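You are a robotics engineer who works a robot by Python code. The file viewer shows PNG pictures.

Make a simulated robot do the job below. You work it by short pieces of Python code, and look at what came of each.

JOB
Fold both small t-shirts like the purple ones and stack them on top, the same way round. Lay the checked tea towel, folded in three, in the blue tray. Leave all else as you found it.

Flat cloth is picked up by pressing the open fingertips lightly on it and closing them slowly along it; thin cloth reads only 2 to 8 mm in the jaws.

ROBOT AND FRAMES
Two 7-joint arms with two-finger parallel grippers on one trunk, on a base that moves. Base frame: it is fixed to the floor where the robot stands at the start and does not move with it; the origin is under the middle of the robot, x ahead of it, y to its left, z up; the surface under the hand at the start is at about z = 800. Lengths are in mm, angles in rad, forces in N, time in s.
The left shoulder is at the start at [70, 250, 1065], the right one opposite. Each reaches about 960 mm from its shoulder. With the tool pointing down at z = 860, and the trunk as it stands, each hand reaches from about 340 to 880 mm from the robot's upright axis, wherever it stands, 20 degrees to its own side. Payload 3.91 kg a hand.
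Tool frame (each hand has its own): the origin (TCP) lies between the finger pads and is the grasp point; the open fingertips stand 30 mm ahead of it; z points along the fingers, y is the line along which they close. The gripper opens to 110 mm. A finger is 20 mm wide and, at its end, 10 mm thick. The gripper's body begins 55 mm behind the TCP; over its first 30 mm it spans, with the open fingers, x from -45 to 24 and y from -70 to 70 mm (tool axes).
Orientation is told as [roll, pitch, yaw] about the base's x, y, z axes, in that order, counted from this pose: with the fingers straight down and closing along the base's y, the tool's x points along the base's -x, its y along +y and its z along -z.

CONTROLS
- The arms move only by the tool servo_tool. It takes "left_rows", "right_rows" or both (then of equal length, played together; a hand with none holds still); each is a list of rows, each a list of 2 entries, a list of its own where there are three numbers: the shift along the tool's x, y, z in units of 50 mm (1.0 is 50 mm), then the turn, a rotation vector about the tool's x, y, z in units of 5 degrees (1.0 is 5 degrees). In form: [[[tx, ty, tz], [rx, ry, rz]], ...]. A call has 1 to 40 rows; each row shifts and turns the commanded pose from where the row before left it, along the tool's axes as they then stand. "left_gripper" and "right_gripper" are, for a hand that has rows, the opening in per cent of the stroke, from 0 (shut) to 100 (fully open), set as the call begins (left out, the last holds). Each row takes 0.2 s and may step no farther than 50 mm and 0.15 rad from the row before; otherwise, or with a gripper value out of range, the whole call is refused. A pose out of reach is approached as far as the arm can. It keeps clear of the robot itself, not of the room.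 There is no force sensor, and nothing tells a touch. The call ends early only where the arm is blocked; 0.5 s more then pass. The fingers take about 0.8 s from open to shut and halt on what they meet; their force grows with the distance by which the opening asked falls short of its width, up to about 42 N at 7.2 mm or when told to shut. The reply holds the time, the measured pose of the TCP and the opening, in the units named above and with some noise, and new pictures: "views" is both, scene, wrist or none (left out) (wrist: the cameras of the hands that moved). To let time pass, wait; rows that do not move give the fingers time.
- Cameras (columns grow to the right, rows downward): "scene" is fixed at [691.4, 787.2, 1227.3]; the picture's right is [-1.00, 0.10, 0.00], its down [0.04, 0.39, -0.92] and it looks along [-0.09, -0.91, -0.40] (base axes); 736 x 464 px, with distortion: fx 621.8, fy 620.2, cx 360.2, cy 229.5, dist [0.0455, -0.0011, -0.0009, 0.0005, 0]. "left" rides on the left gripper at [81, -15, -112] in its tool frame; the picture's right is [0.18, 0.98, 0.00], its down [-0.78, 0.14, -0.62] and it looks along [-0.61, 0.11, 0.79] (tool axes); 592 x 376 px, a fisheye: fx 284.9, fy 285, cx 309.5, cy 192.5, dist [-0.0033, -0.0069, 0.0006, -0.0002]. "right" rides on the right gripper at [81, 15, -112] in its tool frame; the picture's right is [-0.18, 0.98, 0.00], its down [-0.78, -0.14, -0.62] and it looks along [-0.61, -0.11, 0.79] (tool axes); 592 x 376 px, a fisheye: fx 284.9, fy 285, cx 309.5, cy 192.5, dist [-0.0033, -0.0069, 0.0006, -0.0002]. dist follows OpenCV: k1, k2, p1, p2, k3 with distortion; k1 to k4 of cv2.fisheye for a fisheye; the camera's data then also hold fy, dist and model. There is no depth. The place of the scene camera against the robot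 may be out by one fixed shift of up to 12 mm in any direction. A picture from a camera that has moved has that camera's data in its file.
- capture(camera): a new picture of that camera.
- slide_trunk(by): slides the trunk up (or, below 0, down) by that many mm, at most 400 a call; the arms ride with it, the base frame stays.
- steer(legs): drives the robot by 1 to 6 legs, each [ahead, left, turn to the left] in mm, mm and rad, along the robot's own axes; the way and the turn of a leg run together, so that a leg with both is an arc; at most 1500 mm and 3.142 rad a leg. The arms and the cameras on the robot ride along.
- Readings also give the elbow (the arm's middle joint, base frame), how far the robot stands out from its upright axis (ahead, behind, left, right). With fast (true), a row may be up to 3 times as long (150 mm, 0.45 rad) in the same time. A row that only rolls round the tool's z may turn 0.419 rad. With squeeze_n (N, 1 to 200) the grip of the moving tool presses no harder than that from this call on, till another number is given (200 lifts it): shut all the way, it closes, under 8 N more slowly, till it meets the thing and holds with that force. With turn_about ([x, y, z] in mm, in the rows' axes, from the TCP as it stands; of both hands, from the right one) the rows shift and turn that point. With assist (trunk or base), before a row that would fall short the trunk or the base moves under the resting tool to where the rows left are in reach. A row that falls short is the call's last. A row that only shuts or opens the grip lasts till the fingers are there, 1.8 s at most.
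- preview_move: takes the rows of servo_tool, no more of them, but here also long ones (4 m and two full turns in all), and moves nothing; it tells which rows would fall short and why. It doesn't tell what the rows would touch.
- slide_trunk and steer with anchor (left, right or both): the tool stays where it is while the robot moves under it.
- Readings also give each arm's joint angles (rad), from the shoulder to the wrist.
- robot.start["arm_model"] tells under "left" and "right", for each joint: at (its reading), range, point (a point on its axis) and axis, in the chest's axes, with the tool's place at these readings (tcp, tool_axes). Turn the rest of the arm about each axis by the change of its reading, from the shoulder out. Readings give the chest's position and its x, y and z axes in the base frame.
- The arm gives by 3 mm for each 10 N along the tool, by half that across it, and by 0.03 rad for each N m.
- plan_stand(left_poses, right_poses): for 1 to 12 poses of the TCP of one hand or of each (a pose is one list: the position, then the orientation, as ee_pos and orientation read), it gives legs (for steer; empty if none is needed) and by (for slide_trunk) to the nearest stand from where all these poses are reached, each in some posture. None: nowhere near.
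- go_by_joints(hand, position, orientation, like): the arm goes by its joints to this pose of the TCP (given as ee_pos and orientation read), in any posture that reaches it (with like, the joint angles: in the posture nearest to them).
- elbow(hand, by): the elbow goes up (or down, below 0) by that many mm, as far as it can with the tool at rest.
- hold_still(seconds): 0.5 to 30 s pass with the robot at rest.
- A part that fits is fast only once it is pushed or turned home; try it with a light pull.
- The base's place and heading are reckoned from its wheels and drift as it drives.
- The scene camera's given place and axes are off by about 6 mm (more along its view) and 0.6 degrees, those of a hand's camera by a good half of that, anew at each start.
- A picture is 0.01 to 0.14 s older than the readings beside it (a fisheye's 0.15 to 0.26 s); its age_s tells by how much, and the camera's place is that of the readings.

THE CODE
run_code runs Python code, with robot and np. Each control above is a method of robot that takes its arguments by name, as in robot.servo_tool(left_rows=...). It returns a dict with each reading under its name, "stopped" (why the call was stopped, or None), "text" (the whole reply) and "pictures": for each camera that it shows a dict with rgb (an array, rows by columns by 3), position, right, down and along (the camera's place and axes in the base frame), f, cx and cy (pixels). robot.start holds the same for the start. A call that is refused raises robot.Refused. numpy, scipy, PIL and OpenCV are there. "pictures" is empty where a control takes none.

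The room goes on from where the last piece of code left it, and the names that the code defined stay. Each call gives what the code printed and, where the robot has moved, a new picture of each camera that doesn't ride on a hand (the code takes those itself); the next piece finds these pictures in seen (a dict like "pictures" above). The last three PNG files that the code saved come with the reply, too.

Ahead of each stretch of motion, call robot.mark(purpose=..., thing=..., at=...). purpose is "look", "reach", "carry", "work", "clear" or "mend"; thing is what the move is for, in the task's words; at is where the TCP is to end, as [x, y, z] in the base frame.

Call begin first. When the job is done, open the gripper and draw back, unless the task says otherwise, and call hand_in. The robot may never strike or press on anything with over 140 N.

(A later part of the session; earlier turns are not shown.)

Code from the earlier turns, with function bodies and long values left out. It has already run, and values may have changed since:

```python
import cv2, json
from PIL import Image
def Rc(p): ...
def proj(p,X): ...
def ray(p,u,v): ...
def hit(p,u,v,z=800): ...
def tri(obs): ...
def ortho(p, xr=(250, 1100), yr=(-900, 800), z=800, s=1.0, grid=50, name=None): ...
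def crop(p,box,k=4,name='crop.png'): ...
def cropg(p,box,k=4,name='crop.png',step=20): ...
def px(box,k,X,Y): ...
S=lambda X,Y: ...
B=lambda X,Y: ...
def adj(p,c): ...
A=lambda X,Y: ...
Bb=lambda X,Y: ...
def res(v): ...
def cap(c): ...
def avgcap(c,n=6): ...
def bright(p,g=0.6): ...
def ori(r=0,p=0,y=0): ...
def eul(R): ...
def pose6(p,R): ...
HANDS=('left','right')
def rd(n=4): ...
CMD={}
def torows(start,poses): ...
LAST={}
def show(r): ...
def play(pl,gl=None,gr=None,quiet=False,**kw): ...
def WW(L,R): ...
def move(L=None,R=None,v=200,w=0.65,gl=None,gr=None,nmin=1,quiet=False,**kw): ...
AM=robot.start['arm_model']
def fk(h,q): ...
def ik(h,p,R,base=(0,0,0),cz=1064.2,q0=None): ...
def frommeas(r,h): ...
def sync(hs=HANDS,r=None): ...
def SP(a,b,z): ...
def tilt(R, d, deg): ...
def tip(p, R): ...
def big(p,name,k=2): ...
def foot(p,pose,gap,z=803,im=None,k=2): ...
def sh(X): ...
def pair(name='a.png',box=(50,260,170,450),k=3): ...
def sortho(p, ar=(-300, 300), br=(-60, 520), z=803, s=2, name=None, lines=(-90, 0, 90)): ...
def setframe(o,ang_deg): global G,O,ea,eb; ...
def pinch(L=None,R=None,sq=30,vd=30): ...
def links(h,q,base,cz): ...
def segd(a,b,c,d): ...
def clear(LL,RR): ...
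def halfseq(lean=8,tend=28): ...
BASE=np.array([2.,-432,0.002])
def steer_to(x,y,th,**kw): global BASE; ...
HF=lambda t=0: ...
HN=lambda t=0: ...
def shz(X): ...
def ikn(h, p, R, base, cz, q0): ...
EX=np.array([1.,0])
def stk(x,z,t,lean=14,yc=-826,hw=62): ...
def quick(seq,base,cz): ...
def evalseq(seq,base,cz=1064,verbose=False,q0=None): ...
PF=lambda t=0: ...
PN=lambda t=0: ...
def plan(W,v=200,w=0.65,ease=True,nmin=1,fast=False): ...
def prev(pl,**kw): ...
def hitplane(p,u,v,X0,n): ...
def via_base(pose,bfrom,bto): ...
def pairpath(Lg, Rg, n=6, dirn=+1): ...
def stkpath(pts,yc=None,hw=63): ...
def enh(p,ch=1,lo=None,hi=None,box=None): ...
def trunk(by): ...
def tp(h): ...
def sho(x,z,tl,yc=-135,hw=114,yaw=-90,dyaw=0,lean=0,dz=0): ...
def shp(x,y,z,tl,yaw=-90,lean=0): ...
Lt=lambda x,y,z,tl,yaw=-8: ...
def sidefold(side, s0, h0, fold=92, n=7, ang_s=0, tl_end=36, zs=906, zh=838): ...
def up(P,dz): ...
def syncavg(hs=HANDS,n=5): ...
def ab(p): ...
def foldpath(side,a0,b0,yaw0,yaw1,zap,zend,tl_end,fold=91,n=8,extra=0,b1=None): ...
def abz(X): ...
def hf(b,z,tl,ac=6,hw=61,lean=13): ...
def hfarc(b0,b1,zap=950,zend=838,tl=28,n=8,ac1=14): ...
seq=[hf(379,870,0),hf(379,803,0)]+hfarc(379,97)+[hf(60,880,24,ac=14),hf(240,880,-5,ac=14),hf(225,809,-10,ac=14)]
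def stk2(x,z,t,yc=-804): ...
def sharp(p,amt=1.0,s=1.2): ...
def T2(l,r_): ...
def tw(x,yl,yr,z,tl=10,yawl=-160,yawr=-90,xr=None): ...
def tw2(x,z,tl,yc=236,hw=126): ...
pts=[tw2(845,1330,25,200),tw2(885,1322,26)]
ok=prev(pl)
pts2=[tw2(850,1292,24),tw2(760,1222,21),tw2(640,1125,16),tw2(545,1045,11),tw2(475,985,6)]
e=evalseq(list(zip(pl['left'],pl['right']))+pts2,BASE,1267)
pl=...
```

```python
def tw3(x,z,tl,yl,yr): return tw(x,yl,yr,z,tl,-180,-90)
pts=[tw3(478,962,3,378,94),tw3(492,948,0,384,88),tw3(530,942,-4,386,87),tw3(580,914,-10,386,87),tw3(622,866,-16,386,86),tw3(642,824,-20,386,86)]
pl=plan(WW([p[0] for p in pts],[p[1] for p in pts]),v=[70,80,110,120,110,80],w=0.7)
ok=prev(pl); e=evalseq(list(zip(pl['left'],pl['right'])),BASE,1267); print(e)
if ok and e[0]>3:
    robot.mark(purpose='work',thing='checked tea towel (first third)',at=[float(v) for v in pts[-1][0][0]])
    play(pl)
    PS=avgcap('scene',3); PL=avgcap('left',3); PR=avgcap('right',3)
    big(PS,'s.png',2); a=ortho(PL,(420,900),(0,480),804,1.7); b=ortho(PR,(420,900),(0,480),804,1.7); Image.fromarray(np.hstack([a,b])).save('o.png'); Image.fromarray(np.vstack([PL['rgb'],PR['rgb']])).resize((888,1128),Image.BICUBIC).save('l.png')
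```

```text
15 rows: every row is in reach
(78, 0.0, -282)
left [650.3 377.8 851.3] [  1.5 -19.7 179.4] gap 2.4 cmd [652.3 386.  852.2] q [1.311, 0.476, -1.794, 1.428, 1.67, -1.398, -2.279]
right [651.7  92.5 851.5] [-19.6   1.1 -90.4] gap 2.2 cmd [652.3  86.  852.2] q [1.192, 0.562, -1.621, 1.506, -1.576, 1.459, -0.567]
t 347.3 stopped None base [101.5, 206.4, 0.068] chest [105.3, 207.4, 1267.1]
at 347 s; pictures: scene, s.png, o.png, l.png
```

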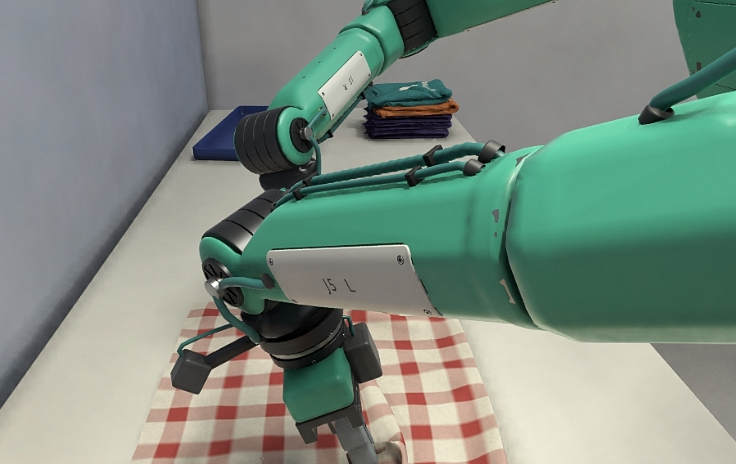

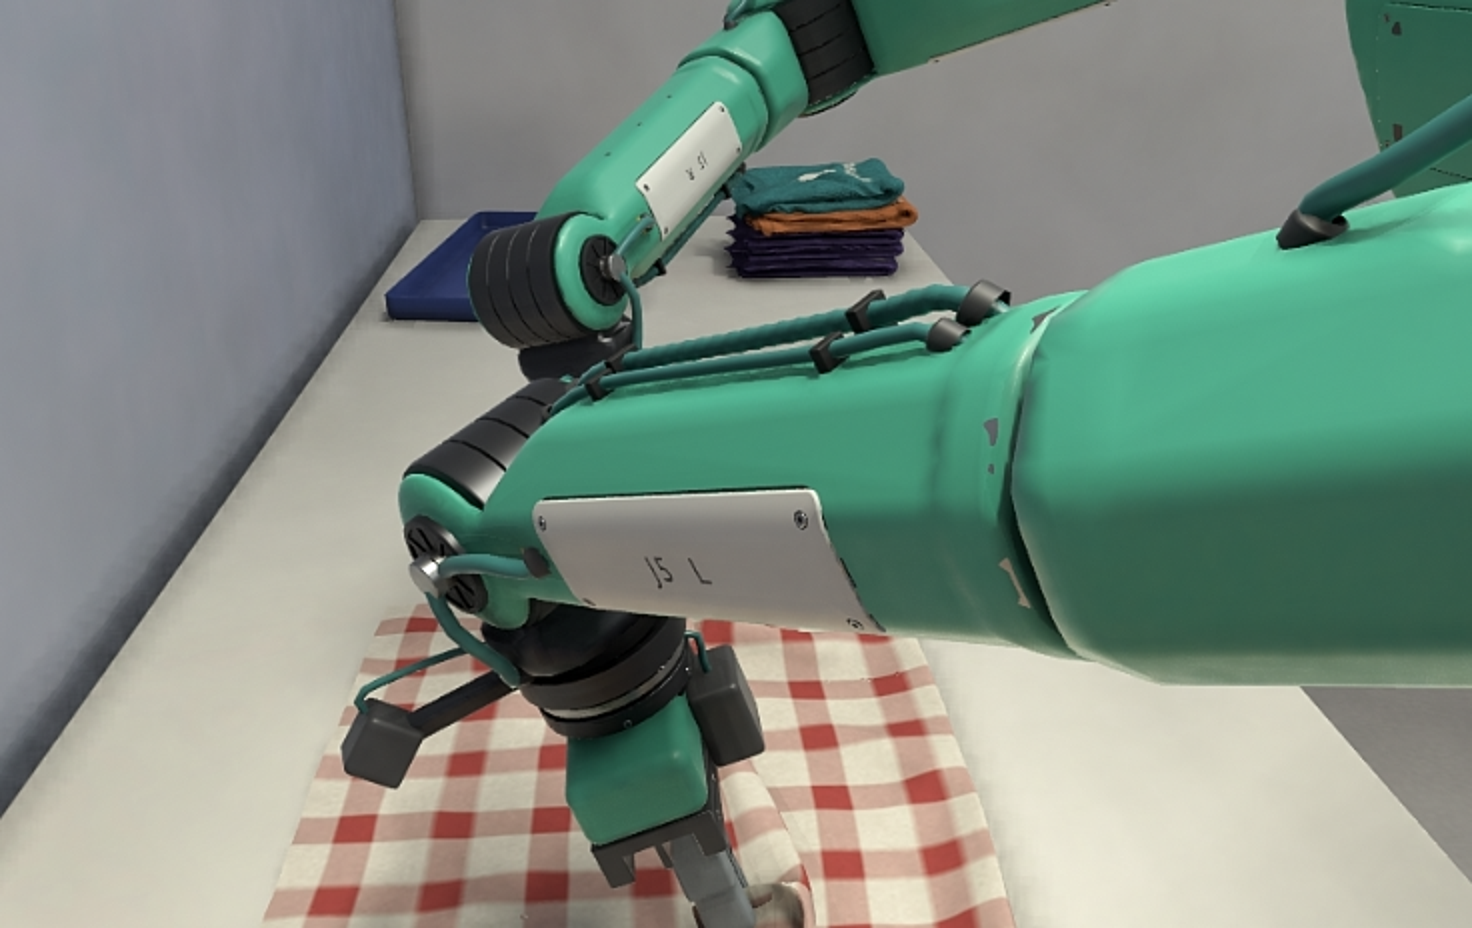

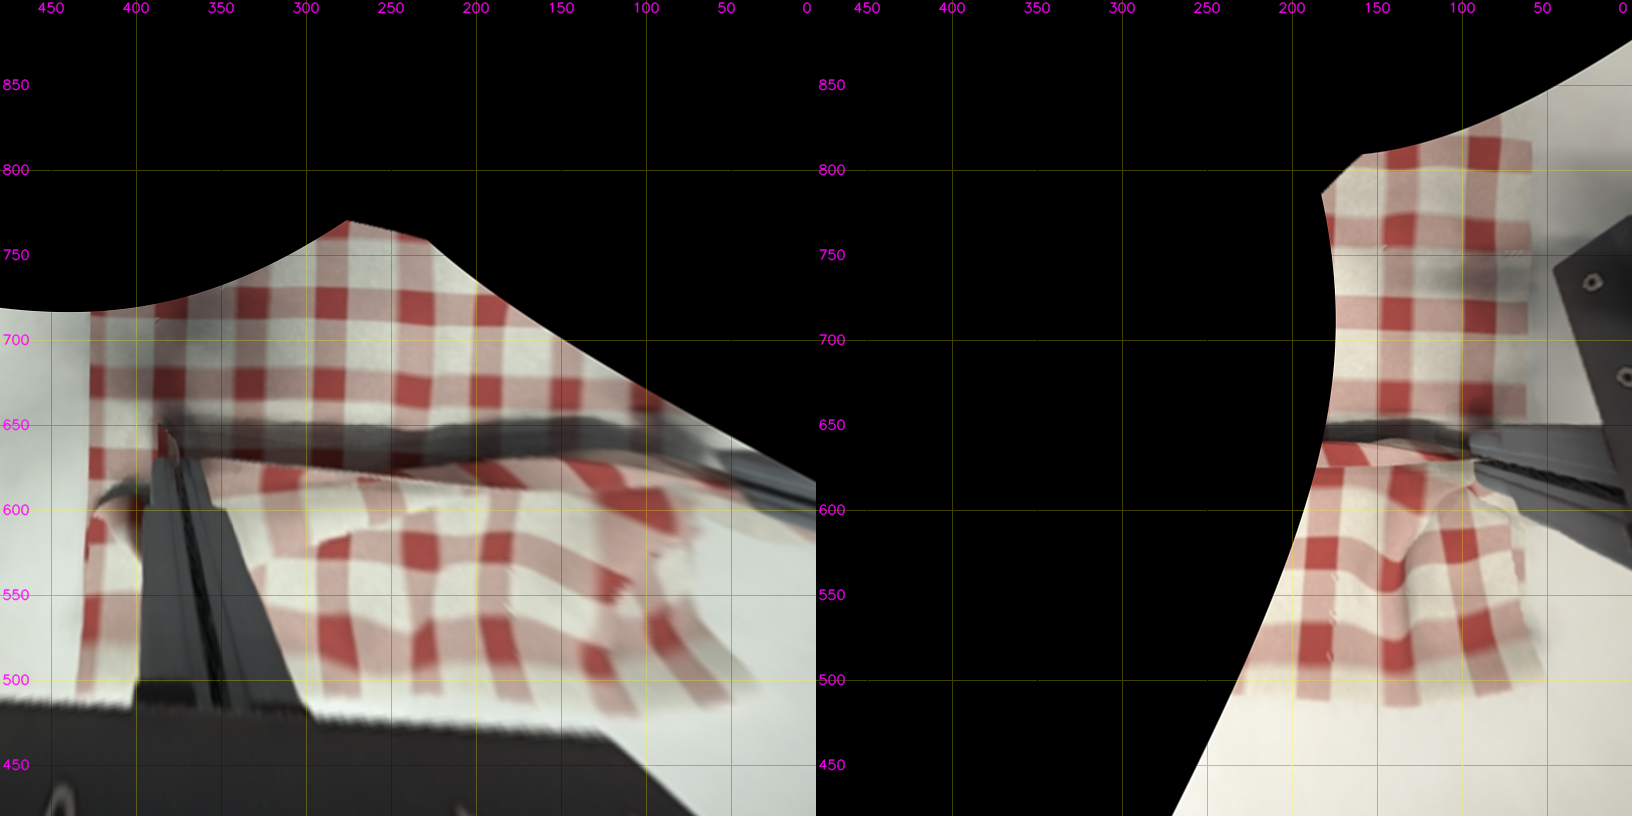

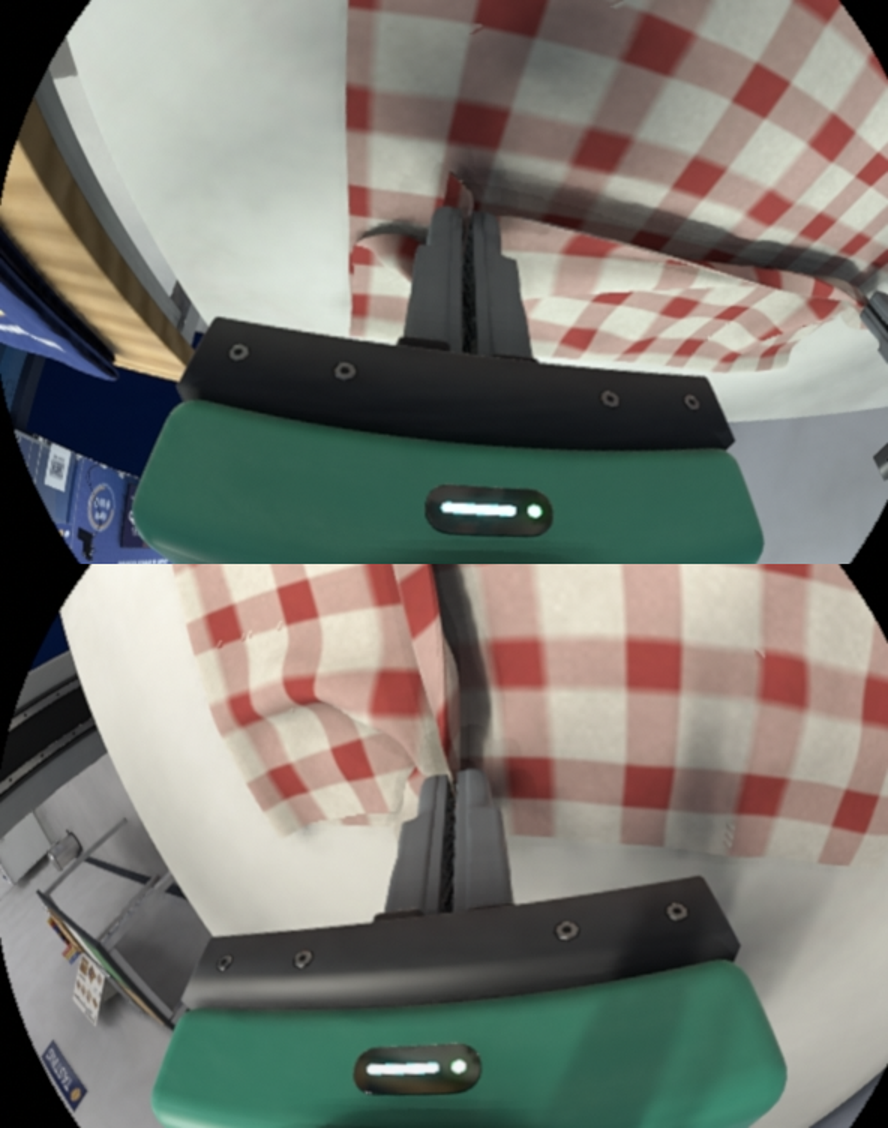

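```python
robot.mark(purpose='work',thing='checked tea towel (first third)',at=[655,378,842])
p=tw3(644,815,-16,375,92); move(L=[p[0]],R=[p[1]],v=40,nmin=2)
robot.mark(purpose='clear',thing='checked tea towel',at=[760,400,890])
p=(tip([646,384,813],tilt(ori(0,0,-180),EX,-10)),tip([646,88,815],tilt(ori(0,0,-90),EX,-10))); move(L=[p[0]],R=[p[1]],gl=36,gr=22,nmin=3,quiet=True)
Lp=[tip([668,402,813],tilt(ori(0,0,-180),EX,-6)),tip([700,410,845],ori(0,0,-165)),tip([770,412,875],ori(0,0,-120)),tip([815,412,862],ori(0,0,-92))]
Rp=[tip([678,84,814],tilt(ori(0,0,-90),EX,-6)),tip([705,82,845],ori(0,0,-90)),tip([770,80,875],ori(0,0,-91)),tip([808,78,862],ori(0,0,-92))]
pl=plan(WW(Lp,Rp),v=[70,130,180,130],w=0.72)
ok=prev(pl); e=evalseq(list(zip(pl['left'],pl['right'])),BASE,1267); print(e)
if ok and e[0]>3:
    play(pl)
    PS=avgcap('scene',3); PL=avgcap('left',3); PR=avgcap('right',3)
    big(PS,'s.png',2); a=ortho(PL,(440,900),(0,480),803,1.8); b=ortho(PR,(440,900),(0,480),803,1.8); Image.fromarray(np.hstack([a,b])).save('o.png'); Image.fromarray(np.vstack([PL['rgb'],PR['rgb']])).resize((888,1128),Image.BICUBIC).save('l.png')
```

```text
left [651.5 373.4 841.8] [  0.8 -16.1 179.9] gap 2.4 cmd [652.3 375.  843.8] q [1.304, 0.475, -1.805, 1.454, 1.604, -1.349, -2.232]
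right [653.7  94.8 843.7] [-16.2   0.6 -90.1] gap 2.2 cmd [652.3  92.  843.8] q [1.189, 0.562, -1.637, 1.531, -1.639, 1.424, -0.538]
t 348.2 stopped None base [101.5, 206.4, 0.068] chest [105.3, 207.6, 1267.1]
14 rows: every row is in reach
(119, 0.0, -228)
left [813.9 409.3 890.3] [ -0.1   0.  -92.1] gap 36.5 cmd [815. 412. 892.] q [1.365, 0.372, -1.707, 1.075, 1.494, -1.293, -0.946]
right [808.6  77.9 893.7] [ -0.1  -0.3 -92.1] gap 22.2 cmd [808.  78. 892.] q [1.309, 0.468, -1.604, 1.222, -1.747, 1.353, -0.691]
t 352.7 stopped None base [101.5, 206.4, 0.068] chest [106.1, 207.0, 1267.7]
at 353 s; pictures: scene, s.png, o.png, l.png
```

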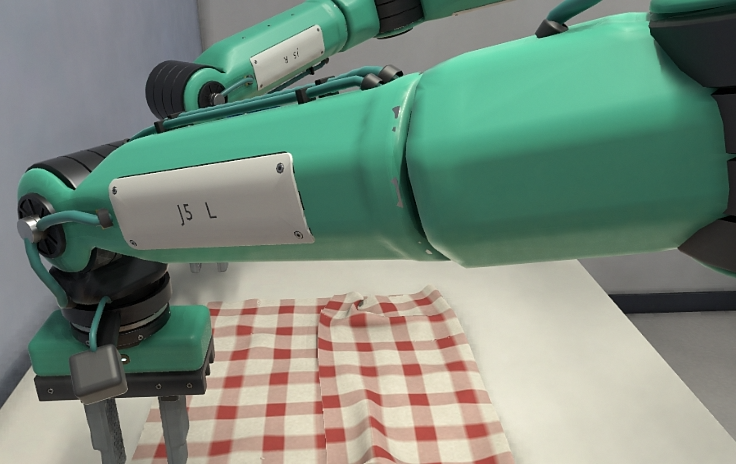

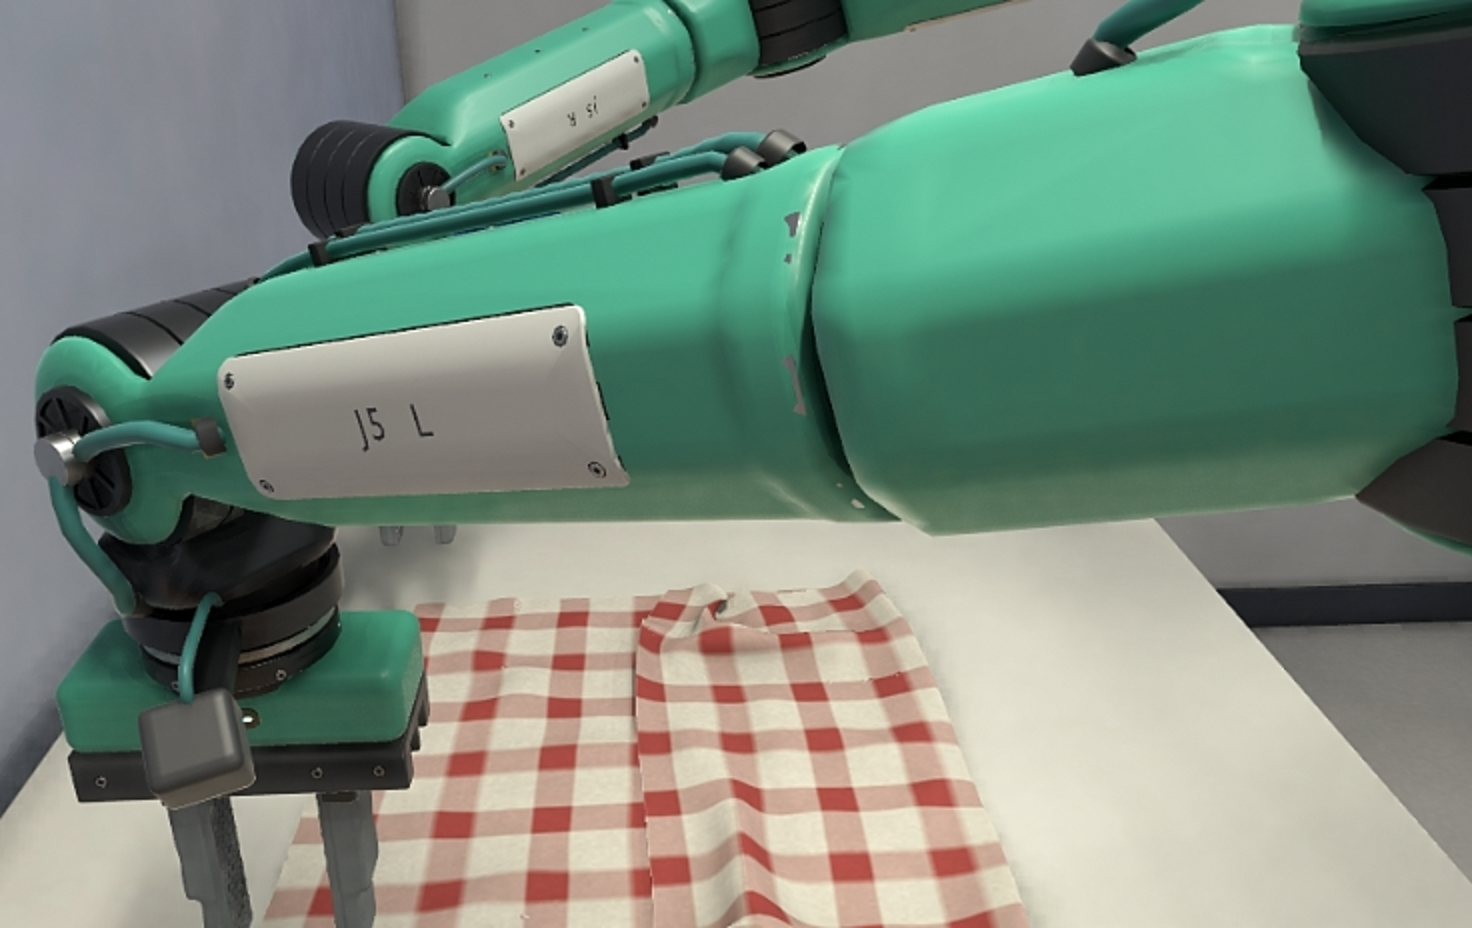

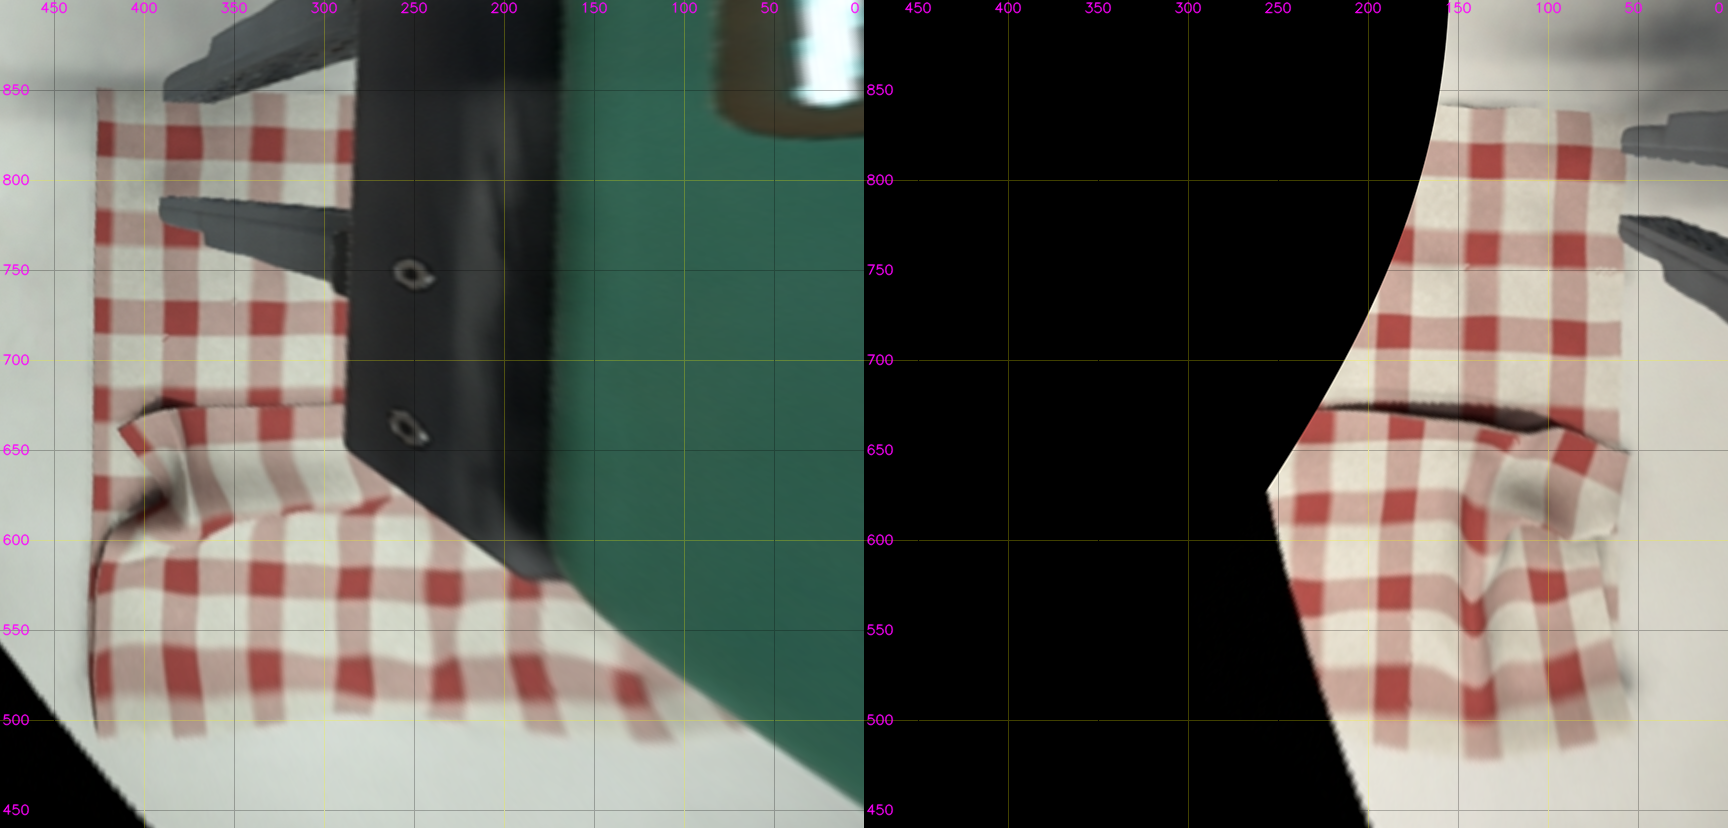

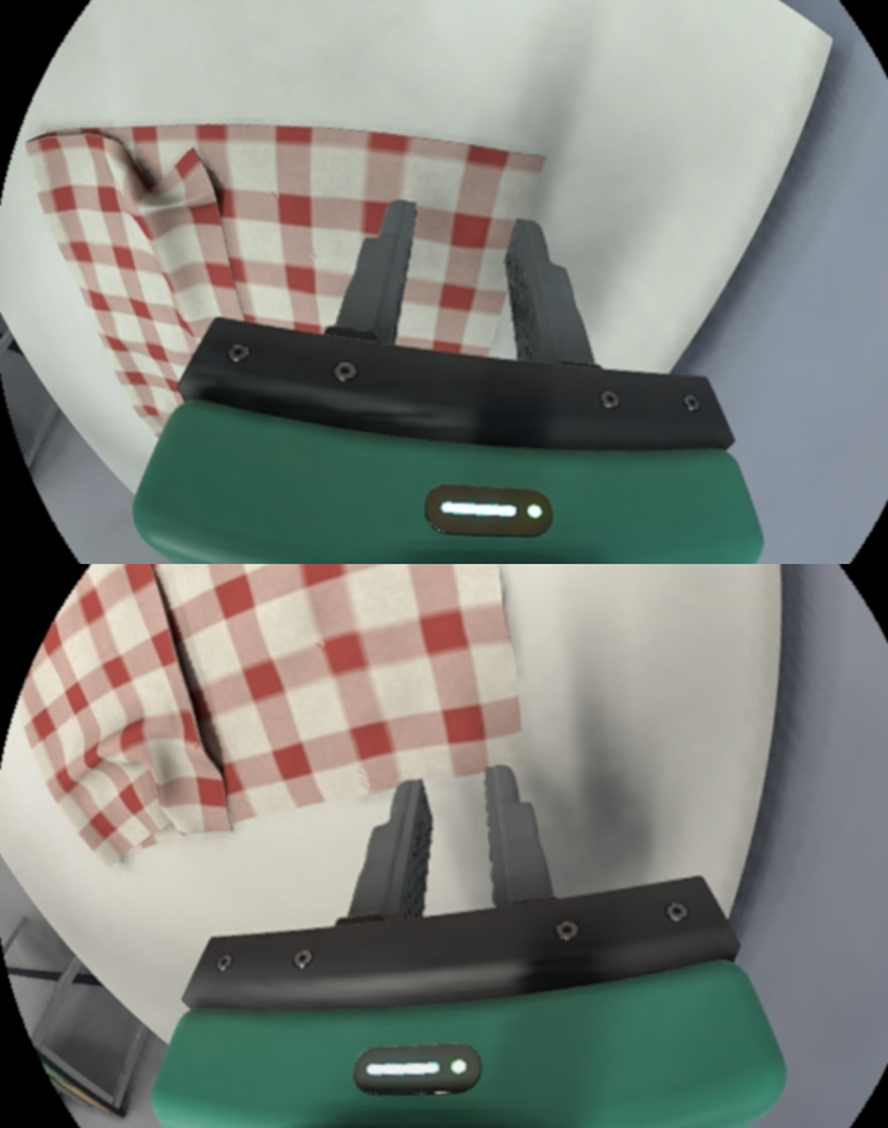

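```python
import inspect
PL=avgcap('left',4);PR=avgcap('right',4);PS=avgcap('scene',4)
a=ortho(PL,(740,900),(330,490),803,4,grid=20); b=ortho(PR,(740,900),(0,160),803,4,grid=20)
Image.fromarray(np.hstack([a,b])).save('a.png')
Image.fromarray(np.hstack([PL['rgb'],PR['rgb']])).save('b.png')
ortho(PS,(400,950),(-50,520),803,1.6,name='c.png');
```

```text
at 353 s; pictures: a.png, b.png, c.png
```

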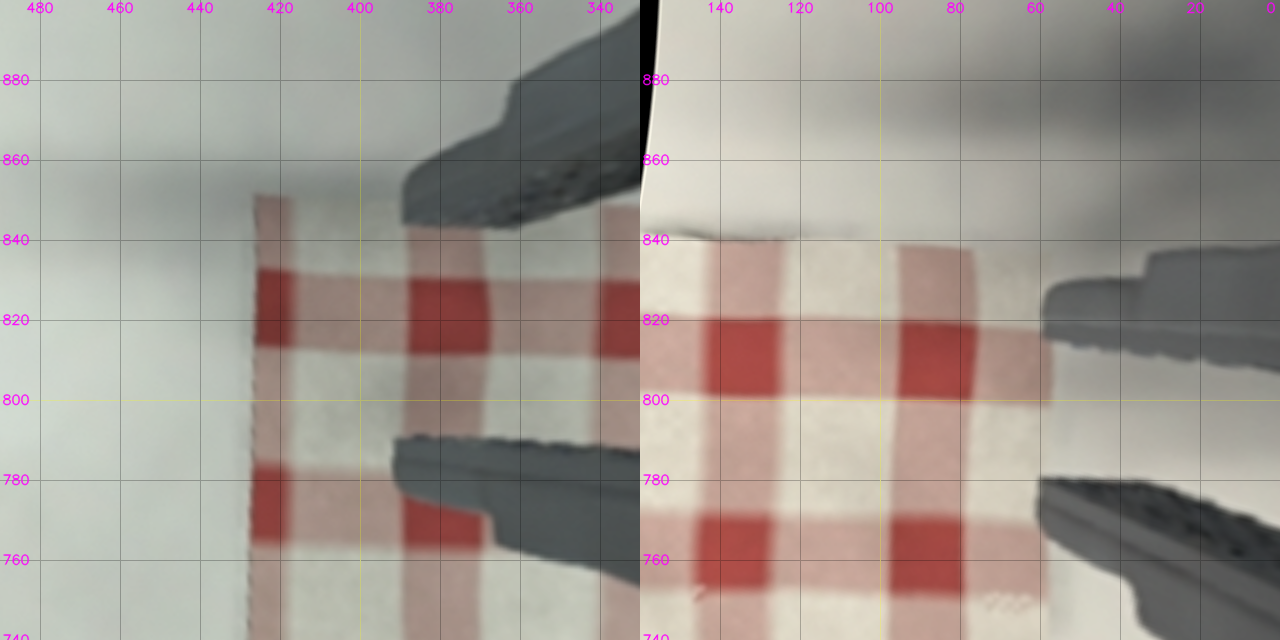

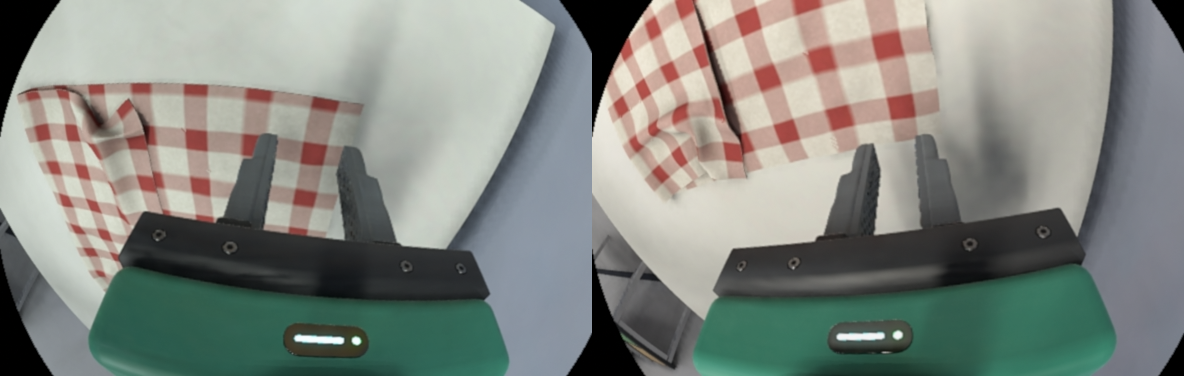

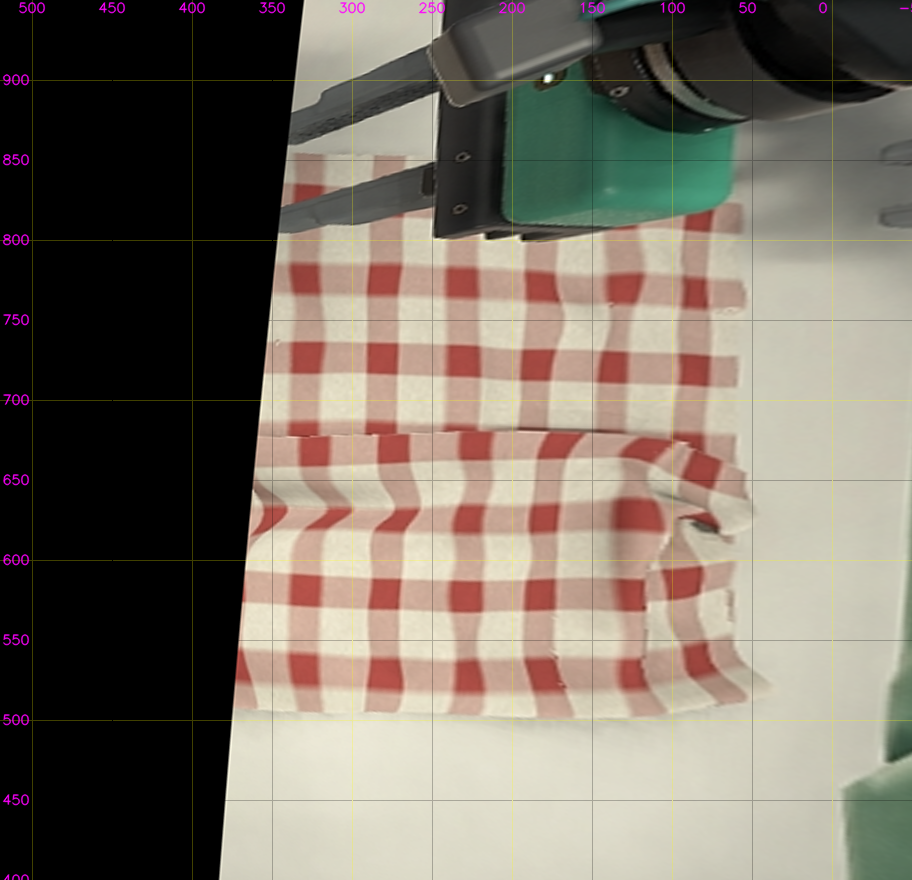

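```python
a=cv2.resize(PL['rgb'][70:250,10:200],None,fx=3.5,fy=3.5,interpolation=cv2.INTER_CUBIC); b=cv2.resize(PR['rgb'][30:210,10:200],None,fx=3.5,fy=3.5,interpolation=cv2.INTER_CUBIC)
Image.fromarray(np.hstack([a,b])).save('a.png')
a=ortho(PL,(450,720),(250,470),803,2.8,grid=20); b=ortho(PR,(450,720),(10,230),803,2.8,grid=20)
Image.fromarray(np.hstack([a,b])).save('b.png')
Image.fromarray(cv2.resize(PS['rgb'],None,fx=1.8,fy=1.8,interpolation=cv2.INTER_CUBIC)).save('c.png')
```

```text
at 353 s; pictures: a.png, b.png, c.png
```

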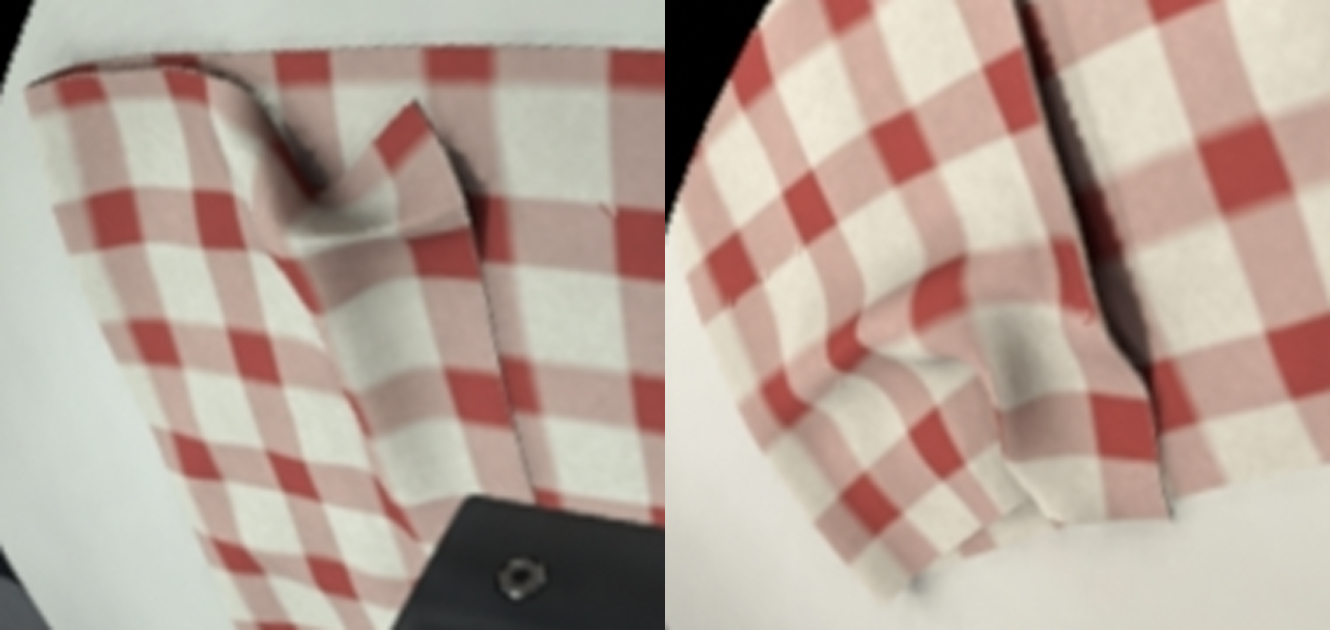

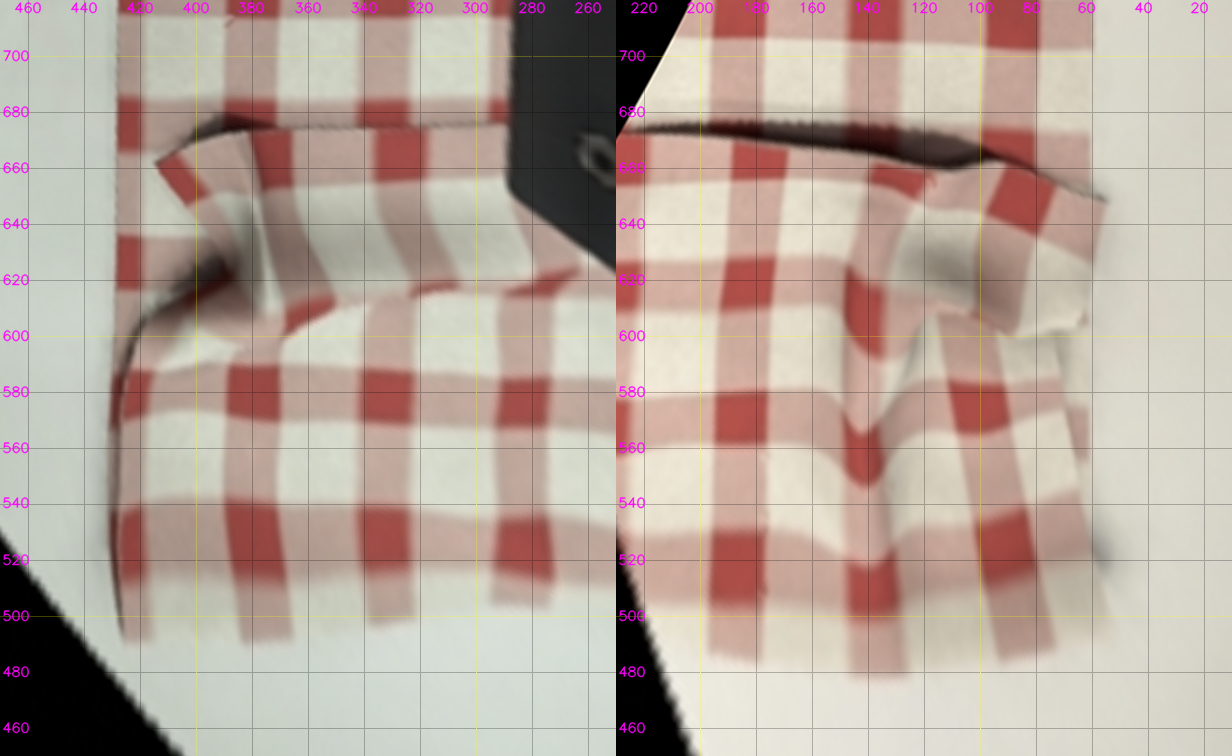

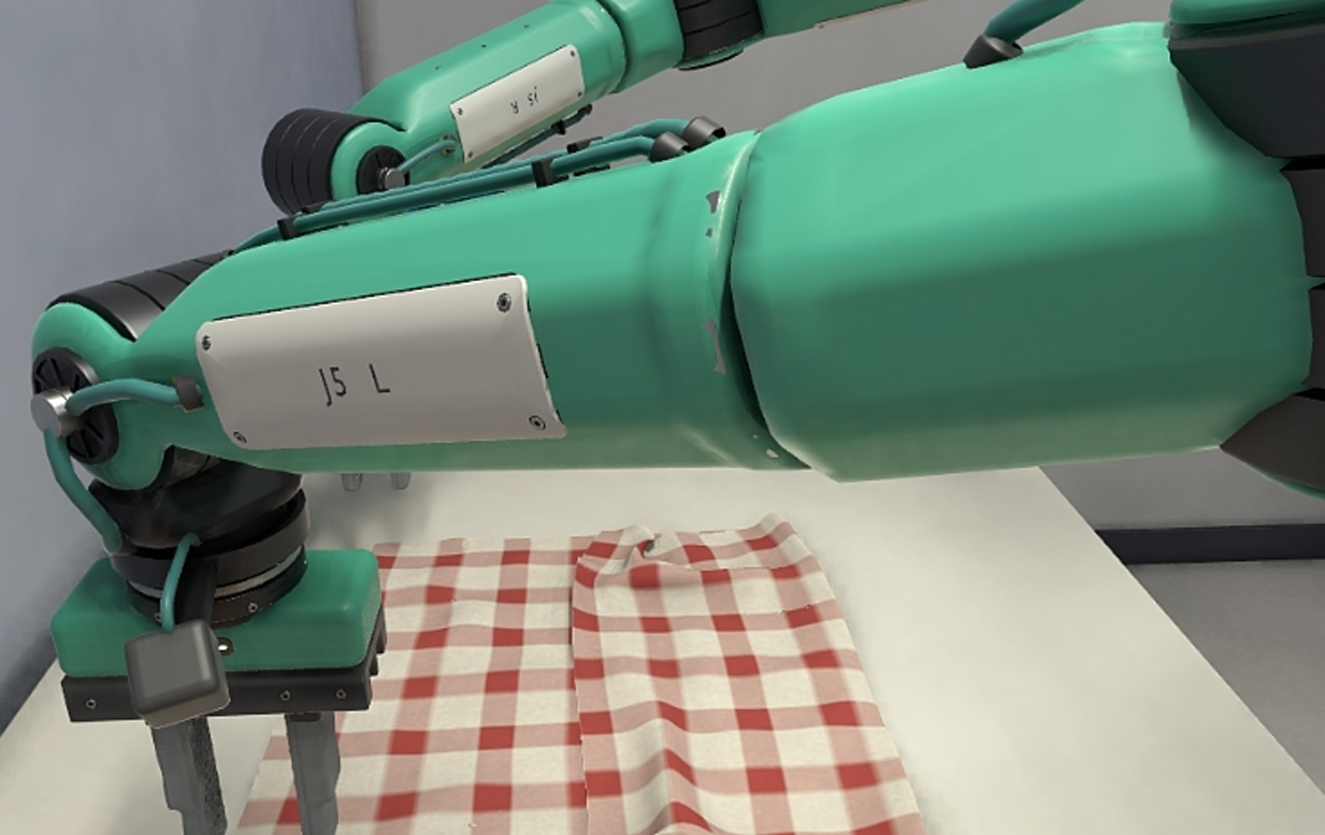

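```python
r=robot.capture(camera='left')
for h in HANDS: print(h,np.round(np.array(r[h+'_ee_pos'])-CMD[h][0],1), np.round(r[h+'_joint angles'],2))
print(r['chest position'])
Lp,Rp=tw(824,411,72,798,0,-92,-92,xr=811)
a=foot(PL,Lp,42); b=foot(PR,Rp,42)
Image.fromarray(np.hstack([a[100:500,350:900],b[100:500,350:900]])).save('a.png')
seq=[(Lp,Rp)]
for x,z,tl in [(810,870,0),(750,930,5),(680,945,10),(610,910,15),(565,850,20),(555,825,20),(500,820,15),(480,870,10)]:
    seq.append(tw(x+4,409,74,z,tl,-92,-92,xr=x-6))
print(evalseq(seq,BASE,r['chest position'][2],verbose=True))
print(robot.start['arm_model']['right'])
```

```text
Traceback (most recent call last):
  File "code145", line 2, in <module>
    for h in HANDS: print(h,np.round(np.array(r[h+'_ee_pos'])-CMD[h][0],1), np.round(r[h+'_joint angles'],2))
                                              ~^^^^^^^^^^^^^
KeyError: 'left_ee_pos'
at 353 s; pictures: none, as the robot has not moved
```

```python
r=LAST['r']
for h in HANDS: print(h,np.round(np.array(r[h+'_ee_pos'])-CMD[h][0],1), np.round(r[h+'_joint angles'],2))
print(r['chest position'])
Lp,Rp=tw(824,411,72,798,0,-92,-92,xr=811)
a=foot(PL,Lp,42); b=foot(PR,Rp,42)
Image.fromarray(np.hstack([a[100:500,350:900],b[100:500,350:900]])).save('a.png')
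seq=[(Lp,Rp)]
for x,z,tl in [(810,870,0),(750,930,5),(680,945,10),(610,910,15),(565,850,20),(555,825,20),(500,820,15),(480,870,10)]:
    seq.append(tw(x+4,409,74,z,tl,-92,-92,xr=x-6))
print(evalseq(seq,BASE,r['chest position'][2],verbose=True))
print([j['range'] for j in robot.start['arm_model']['right']['joints']] if 'joints' in robot.start['arm_model']['right'] else robot.start['arm_model']['right'])
```

```text
left [-1.1 -2.7 -1.7] [ 1.36  0.37 -1.71  1.08  1.49 -1.29 -0.95]
right [ 0.6 -0.1  1.7] [ 1.31  0.47 -1.6   1.22 -1.75  1.35 -0.69]
[106.1, 207.0, 1267.7]
[824. 411. 828.] [ 1.24  0.29 -1.65  0.89  1.43 -1.24 -1.04] [811.  72. 828.] [ 1.23  0.42 -1.65  1.11 -1.76  1.24 -0.74] clear 177 err 0.0 elbow [ 552. -162. 1142.]
[814. 409. 900.] [ 1.32  0.38 -1.61  1.08  1.42 -1.35 -0.95] [804.  74. 900.] [ 1.3   0.49 -1.6   1.25 -1.75  1.35 -0.68] clear 173 err 0.0 elbow [ 553. -186. 1173.]
[751. 409. 960.] [ 1.41  0.56 -1.65  1.5   1.38 -1.35 -0.71] [741.  74. 960.] [ 1.4   0.64 -1.63  1.63 -1.8   1.37 -0.44] clear 173 err 0.0 elbow [ 535. -239. 1210.]
[679. 409. 975.] [ 1.41  0.7  -1.65  1.83  1.25 -1.35 -0.5 ] [669.  74. 975.] [ 1.4   0.73 -1.65  1.94 -1.93  1.39 -0.22] clear 173 err 0.0 elbow [ 514. -272. 1214.]
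[606. 409. 939.] [ 1.28  0.79 -1.65  2.07  1.   -1.34 -0.31] [596.  74. 939.] [ 1.25  0.78 -1.65  2.16 -2.19  1.43 -0.03] clear 173 err 0.0 elbow [ 492. -289. 1175.]
[559. 409. 878.] [ 1.07  0.83 -1.65  2.16  0.68 -1.32 -0.21] [549.  74. 878.] [ 1.02  0.79 -1.65  2.22 -2.52  1.45  0.06] clear 173 err 0.0 elbow [ 462. -292. 1113.]
[549. 409. 853.] [ 1.    0.83 -1.65  2.14  0.62 -1.31 -0.2 ] [539.  74. 853.] [ 0.95  0.78 -1.65  2.2  -2.59  1.44  0.07] clear 173 err 0.0 elbow [ 452. -291. 1094.]
[496. 409. 849.] [ 0.94  0.86 -1.65  2.23  0.64 -1.36 -0.18] [486.  74. 849.] [ 0.89  0.79 -1.65  2.28 -2.57  1.49  0.1 ] clear 173 err 0.0 elbow [ 439. -293. 1080.]
[479. 409. 900.] [ 1.07  0.88 -1.65  2.33  0.84 -1.44 -0.16] [469.  74. 900.] [ 0.99  0.8  -1.62  2.38 -2.36  1.56  0.13] clear 173 err 0.0 elbow [ 455. -296. 1107.]
(173, 0.0, -296)
{'at': [1.54549, 0.57683, -1.08542, 1.97467, -1.39679, 2.01062, -1.7106], 'range': [[-1.15192, 2.96706], [-0.40143, 2.56563], [-2.56563, 2.56563], [0.03491, 2.51327], [-2.86234, 2.86234], [-2.00713, 2.00713], [-3.00197, 3.00197]], 'point': [[66.3, -175.2, 0.4], [66.3, -250.8, 0.4], [166.8, -316.3, -1.9], [411.3, -454.2, 2.0], [445.2, -352.3, 55.9], [476.3, -127.0, 163.3], [476.6, -126.9, 108.3]], 'axis': [[0.0, -1.0, -0.0008], [-0.0218, 0.0008, -0.9998], [0.838, -0.5454, -0.0187], [-0.2352, -0.3918, 0.8895], [0.1235, 0.8957, 0.4272], [-0.9902, 0.1393, -0.0058], [0.006, 0.0007, -1.0]], 'slides': [False, False, False, False, False, False, False], 'tcp': [477.4, -126.8, -26.7], 'tool_axes': [[-1.0, -0.0001, -0.006], [-0.0001, 1.0, 0.0007], [0.006, 0.0007, -1.0]]}
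at 353 s; pictures: a.png
```

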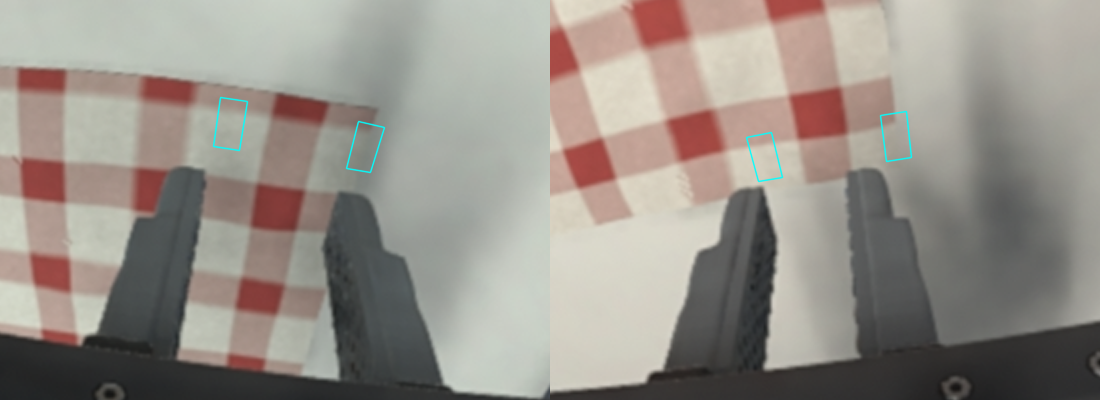

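```python
robot.mark(purpose='reach',thing='checked tea towel',at=[824,411,828])
L1,R1=tw(824,412,72,813,0,-92,-92,xr=810.5)
pl=plan(WW([L1],[R1]),90,nmin=4)
if prev(pl):
    r=play(pl,gl=42,gr=42)
    for h in HANDS: print(h,np.round(np.array(r[h+'_ee_pos'])-CMD[h][0],1))
    PL=avgcap('left',3);PR=avgcap('right',3)
    a=foot(PL,Lp,42); b=foot(PR,Rp,42)
    Image.fromarray(np.hstack([a[100:500,350:900],b[100:500,350:900]])).save('a.png')
    print(PL['position']-(CMD['left'][0]+CMD['left'][1]@[81,-15,-112]),PR['position']-(CMD['right'][0]+CMD['right'][1]@[81,15,-112]))
```

```text
4 rows: every row is in reach
left [822.6 411.9 843.1] [ -0.2   0.  -92.2] gap 42.4 cmd [824. 412. 843.] q [1.304, 0.311, -1.726, 0.939, 1.497, -1.229, -1.014]
right [812.4  72.8 845. ] [ -0.2  -0.3 -92.1] gap 42.2 cmd [810.5  72.  843. ] q [1.246, 0.436, -1.618, 1.129, -1.768, 1.283, -0.742]
t 354.0 stopped None base [101.5, 206.4, 0.068] chest [106.4, 206.9, 1267.6]
left [-1.4 -0.1  0.1]
right [1.9 0.8 2. ]
[-1.33387162 -0.13528806  0.41658265] [3.78513265 3.75825866 3.05853678]
at 354 s; pictures: scene, a.png
```

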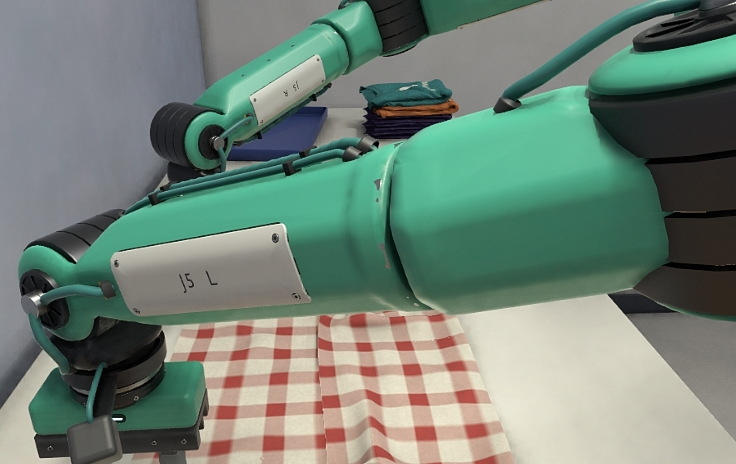

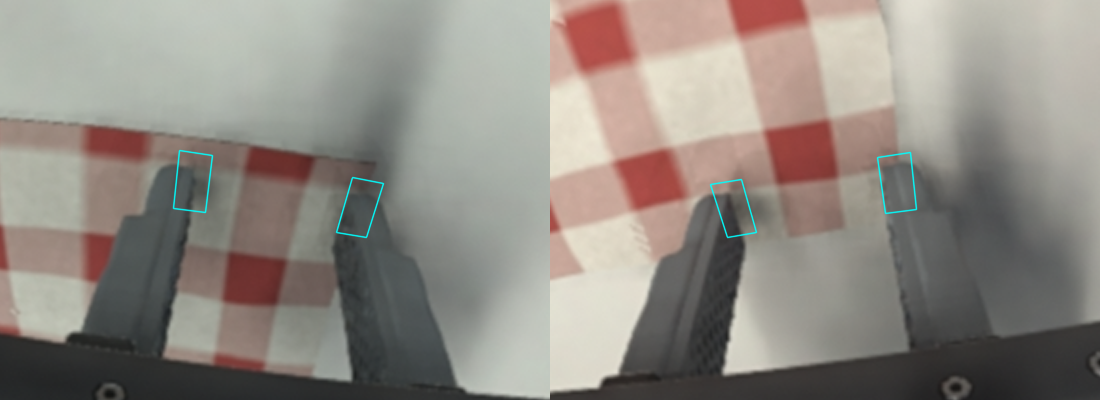

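```python
L1,_=tw(824.5,412,72,798,0,-92,-92); _,R1=tw(808,412,71,796,0,-92,-92)
MK=dict(purpose='work',thing='checked tea towel',at=[824,412,828])
r=pinch(L=L1,R=R1,sq=35)
PL=avgcap('left',3);PR=avgcap('right',3)
Image.fromarray(np.hstack([PL['rgb'],PR['rgb']])).save('b.png'); pair('a.png',(60,260,200,420),3)
```

```text
touch z [(831.6, np.float64(828.0)), (831.2, np.float64(826.0))]
left [823.1 411.3 831.5] [  0.2  -0.2 -92.1] gap 2.3 cmd [824.5 412.  828. ] q [1.281, 0.297, -1.719, 0.902, 1.491, -1.211, -1.033]
right [808.7  72.6 831.2] [  0.4  -0.1 -91.9] gap 2.6 cmd [808.  71. 826.] q [1.227, 0.433, -1.623, 1.121, -1.782, 1.257, -0.742]
t 357.2 stopped None base [101.5, 206.4, 0.068] chest [103.7, 207.2, 1266.4]
at 357 s; pictures: scene, b.png, a.png
```

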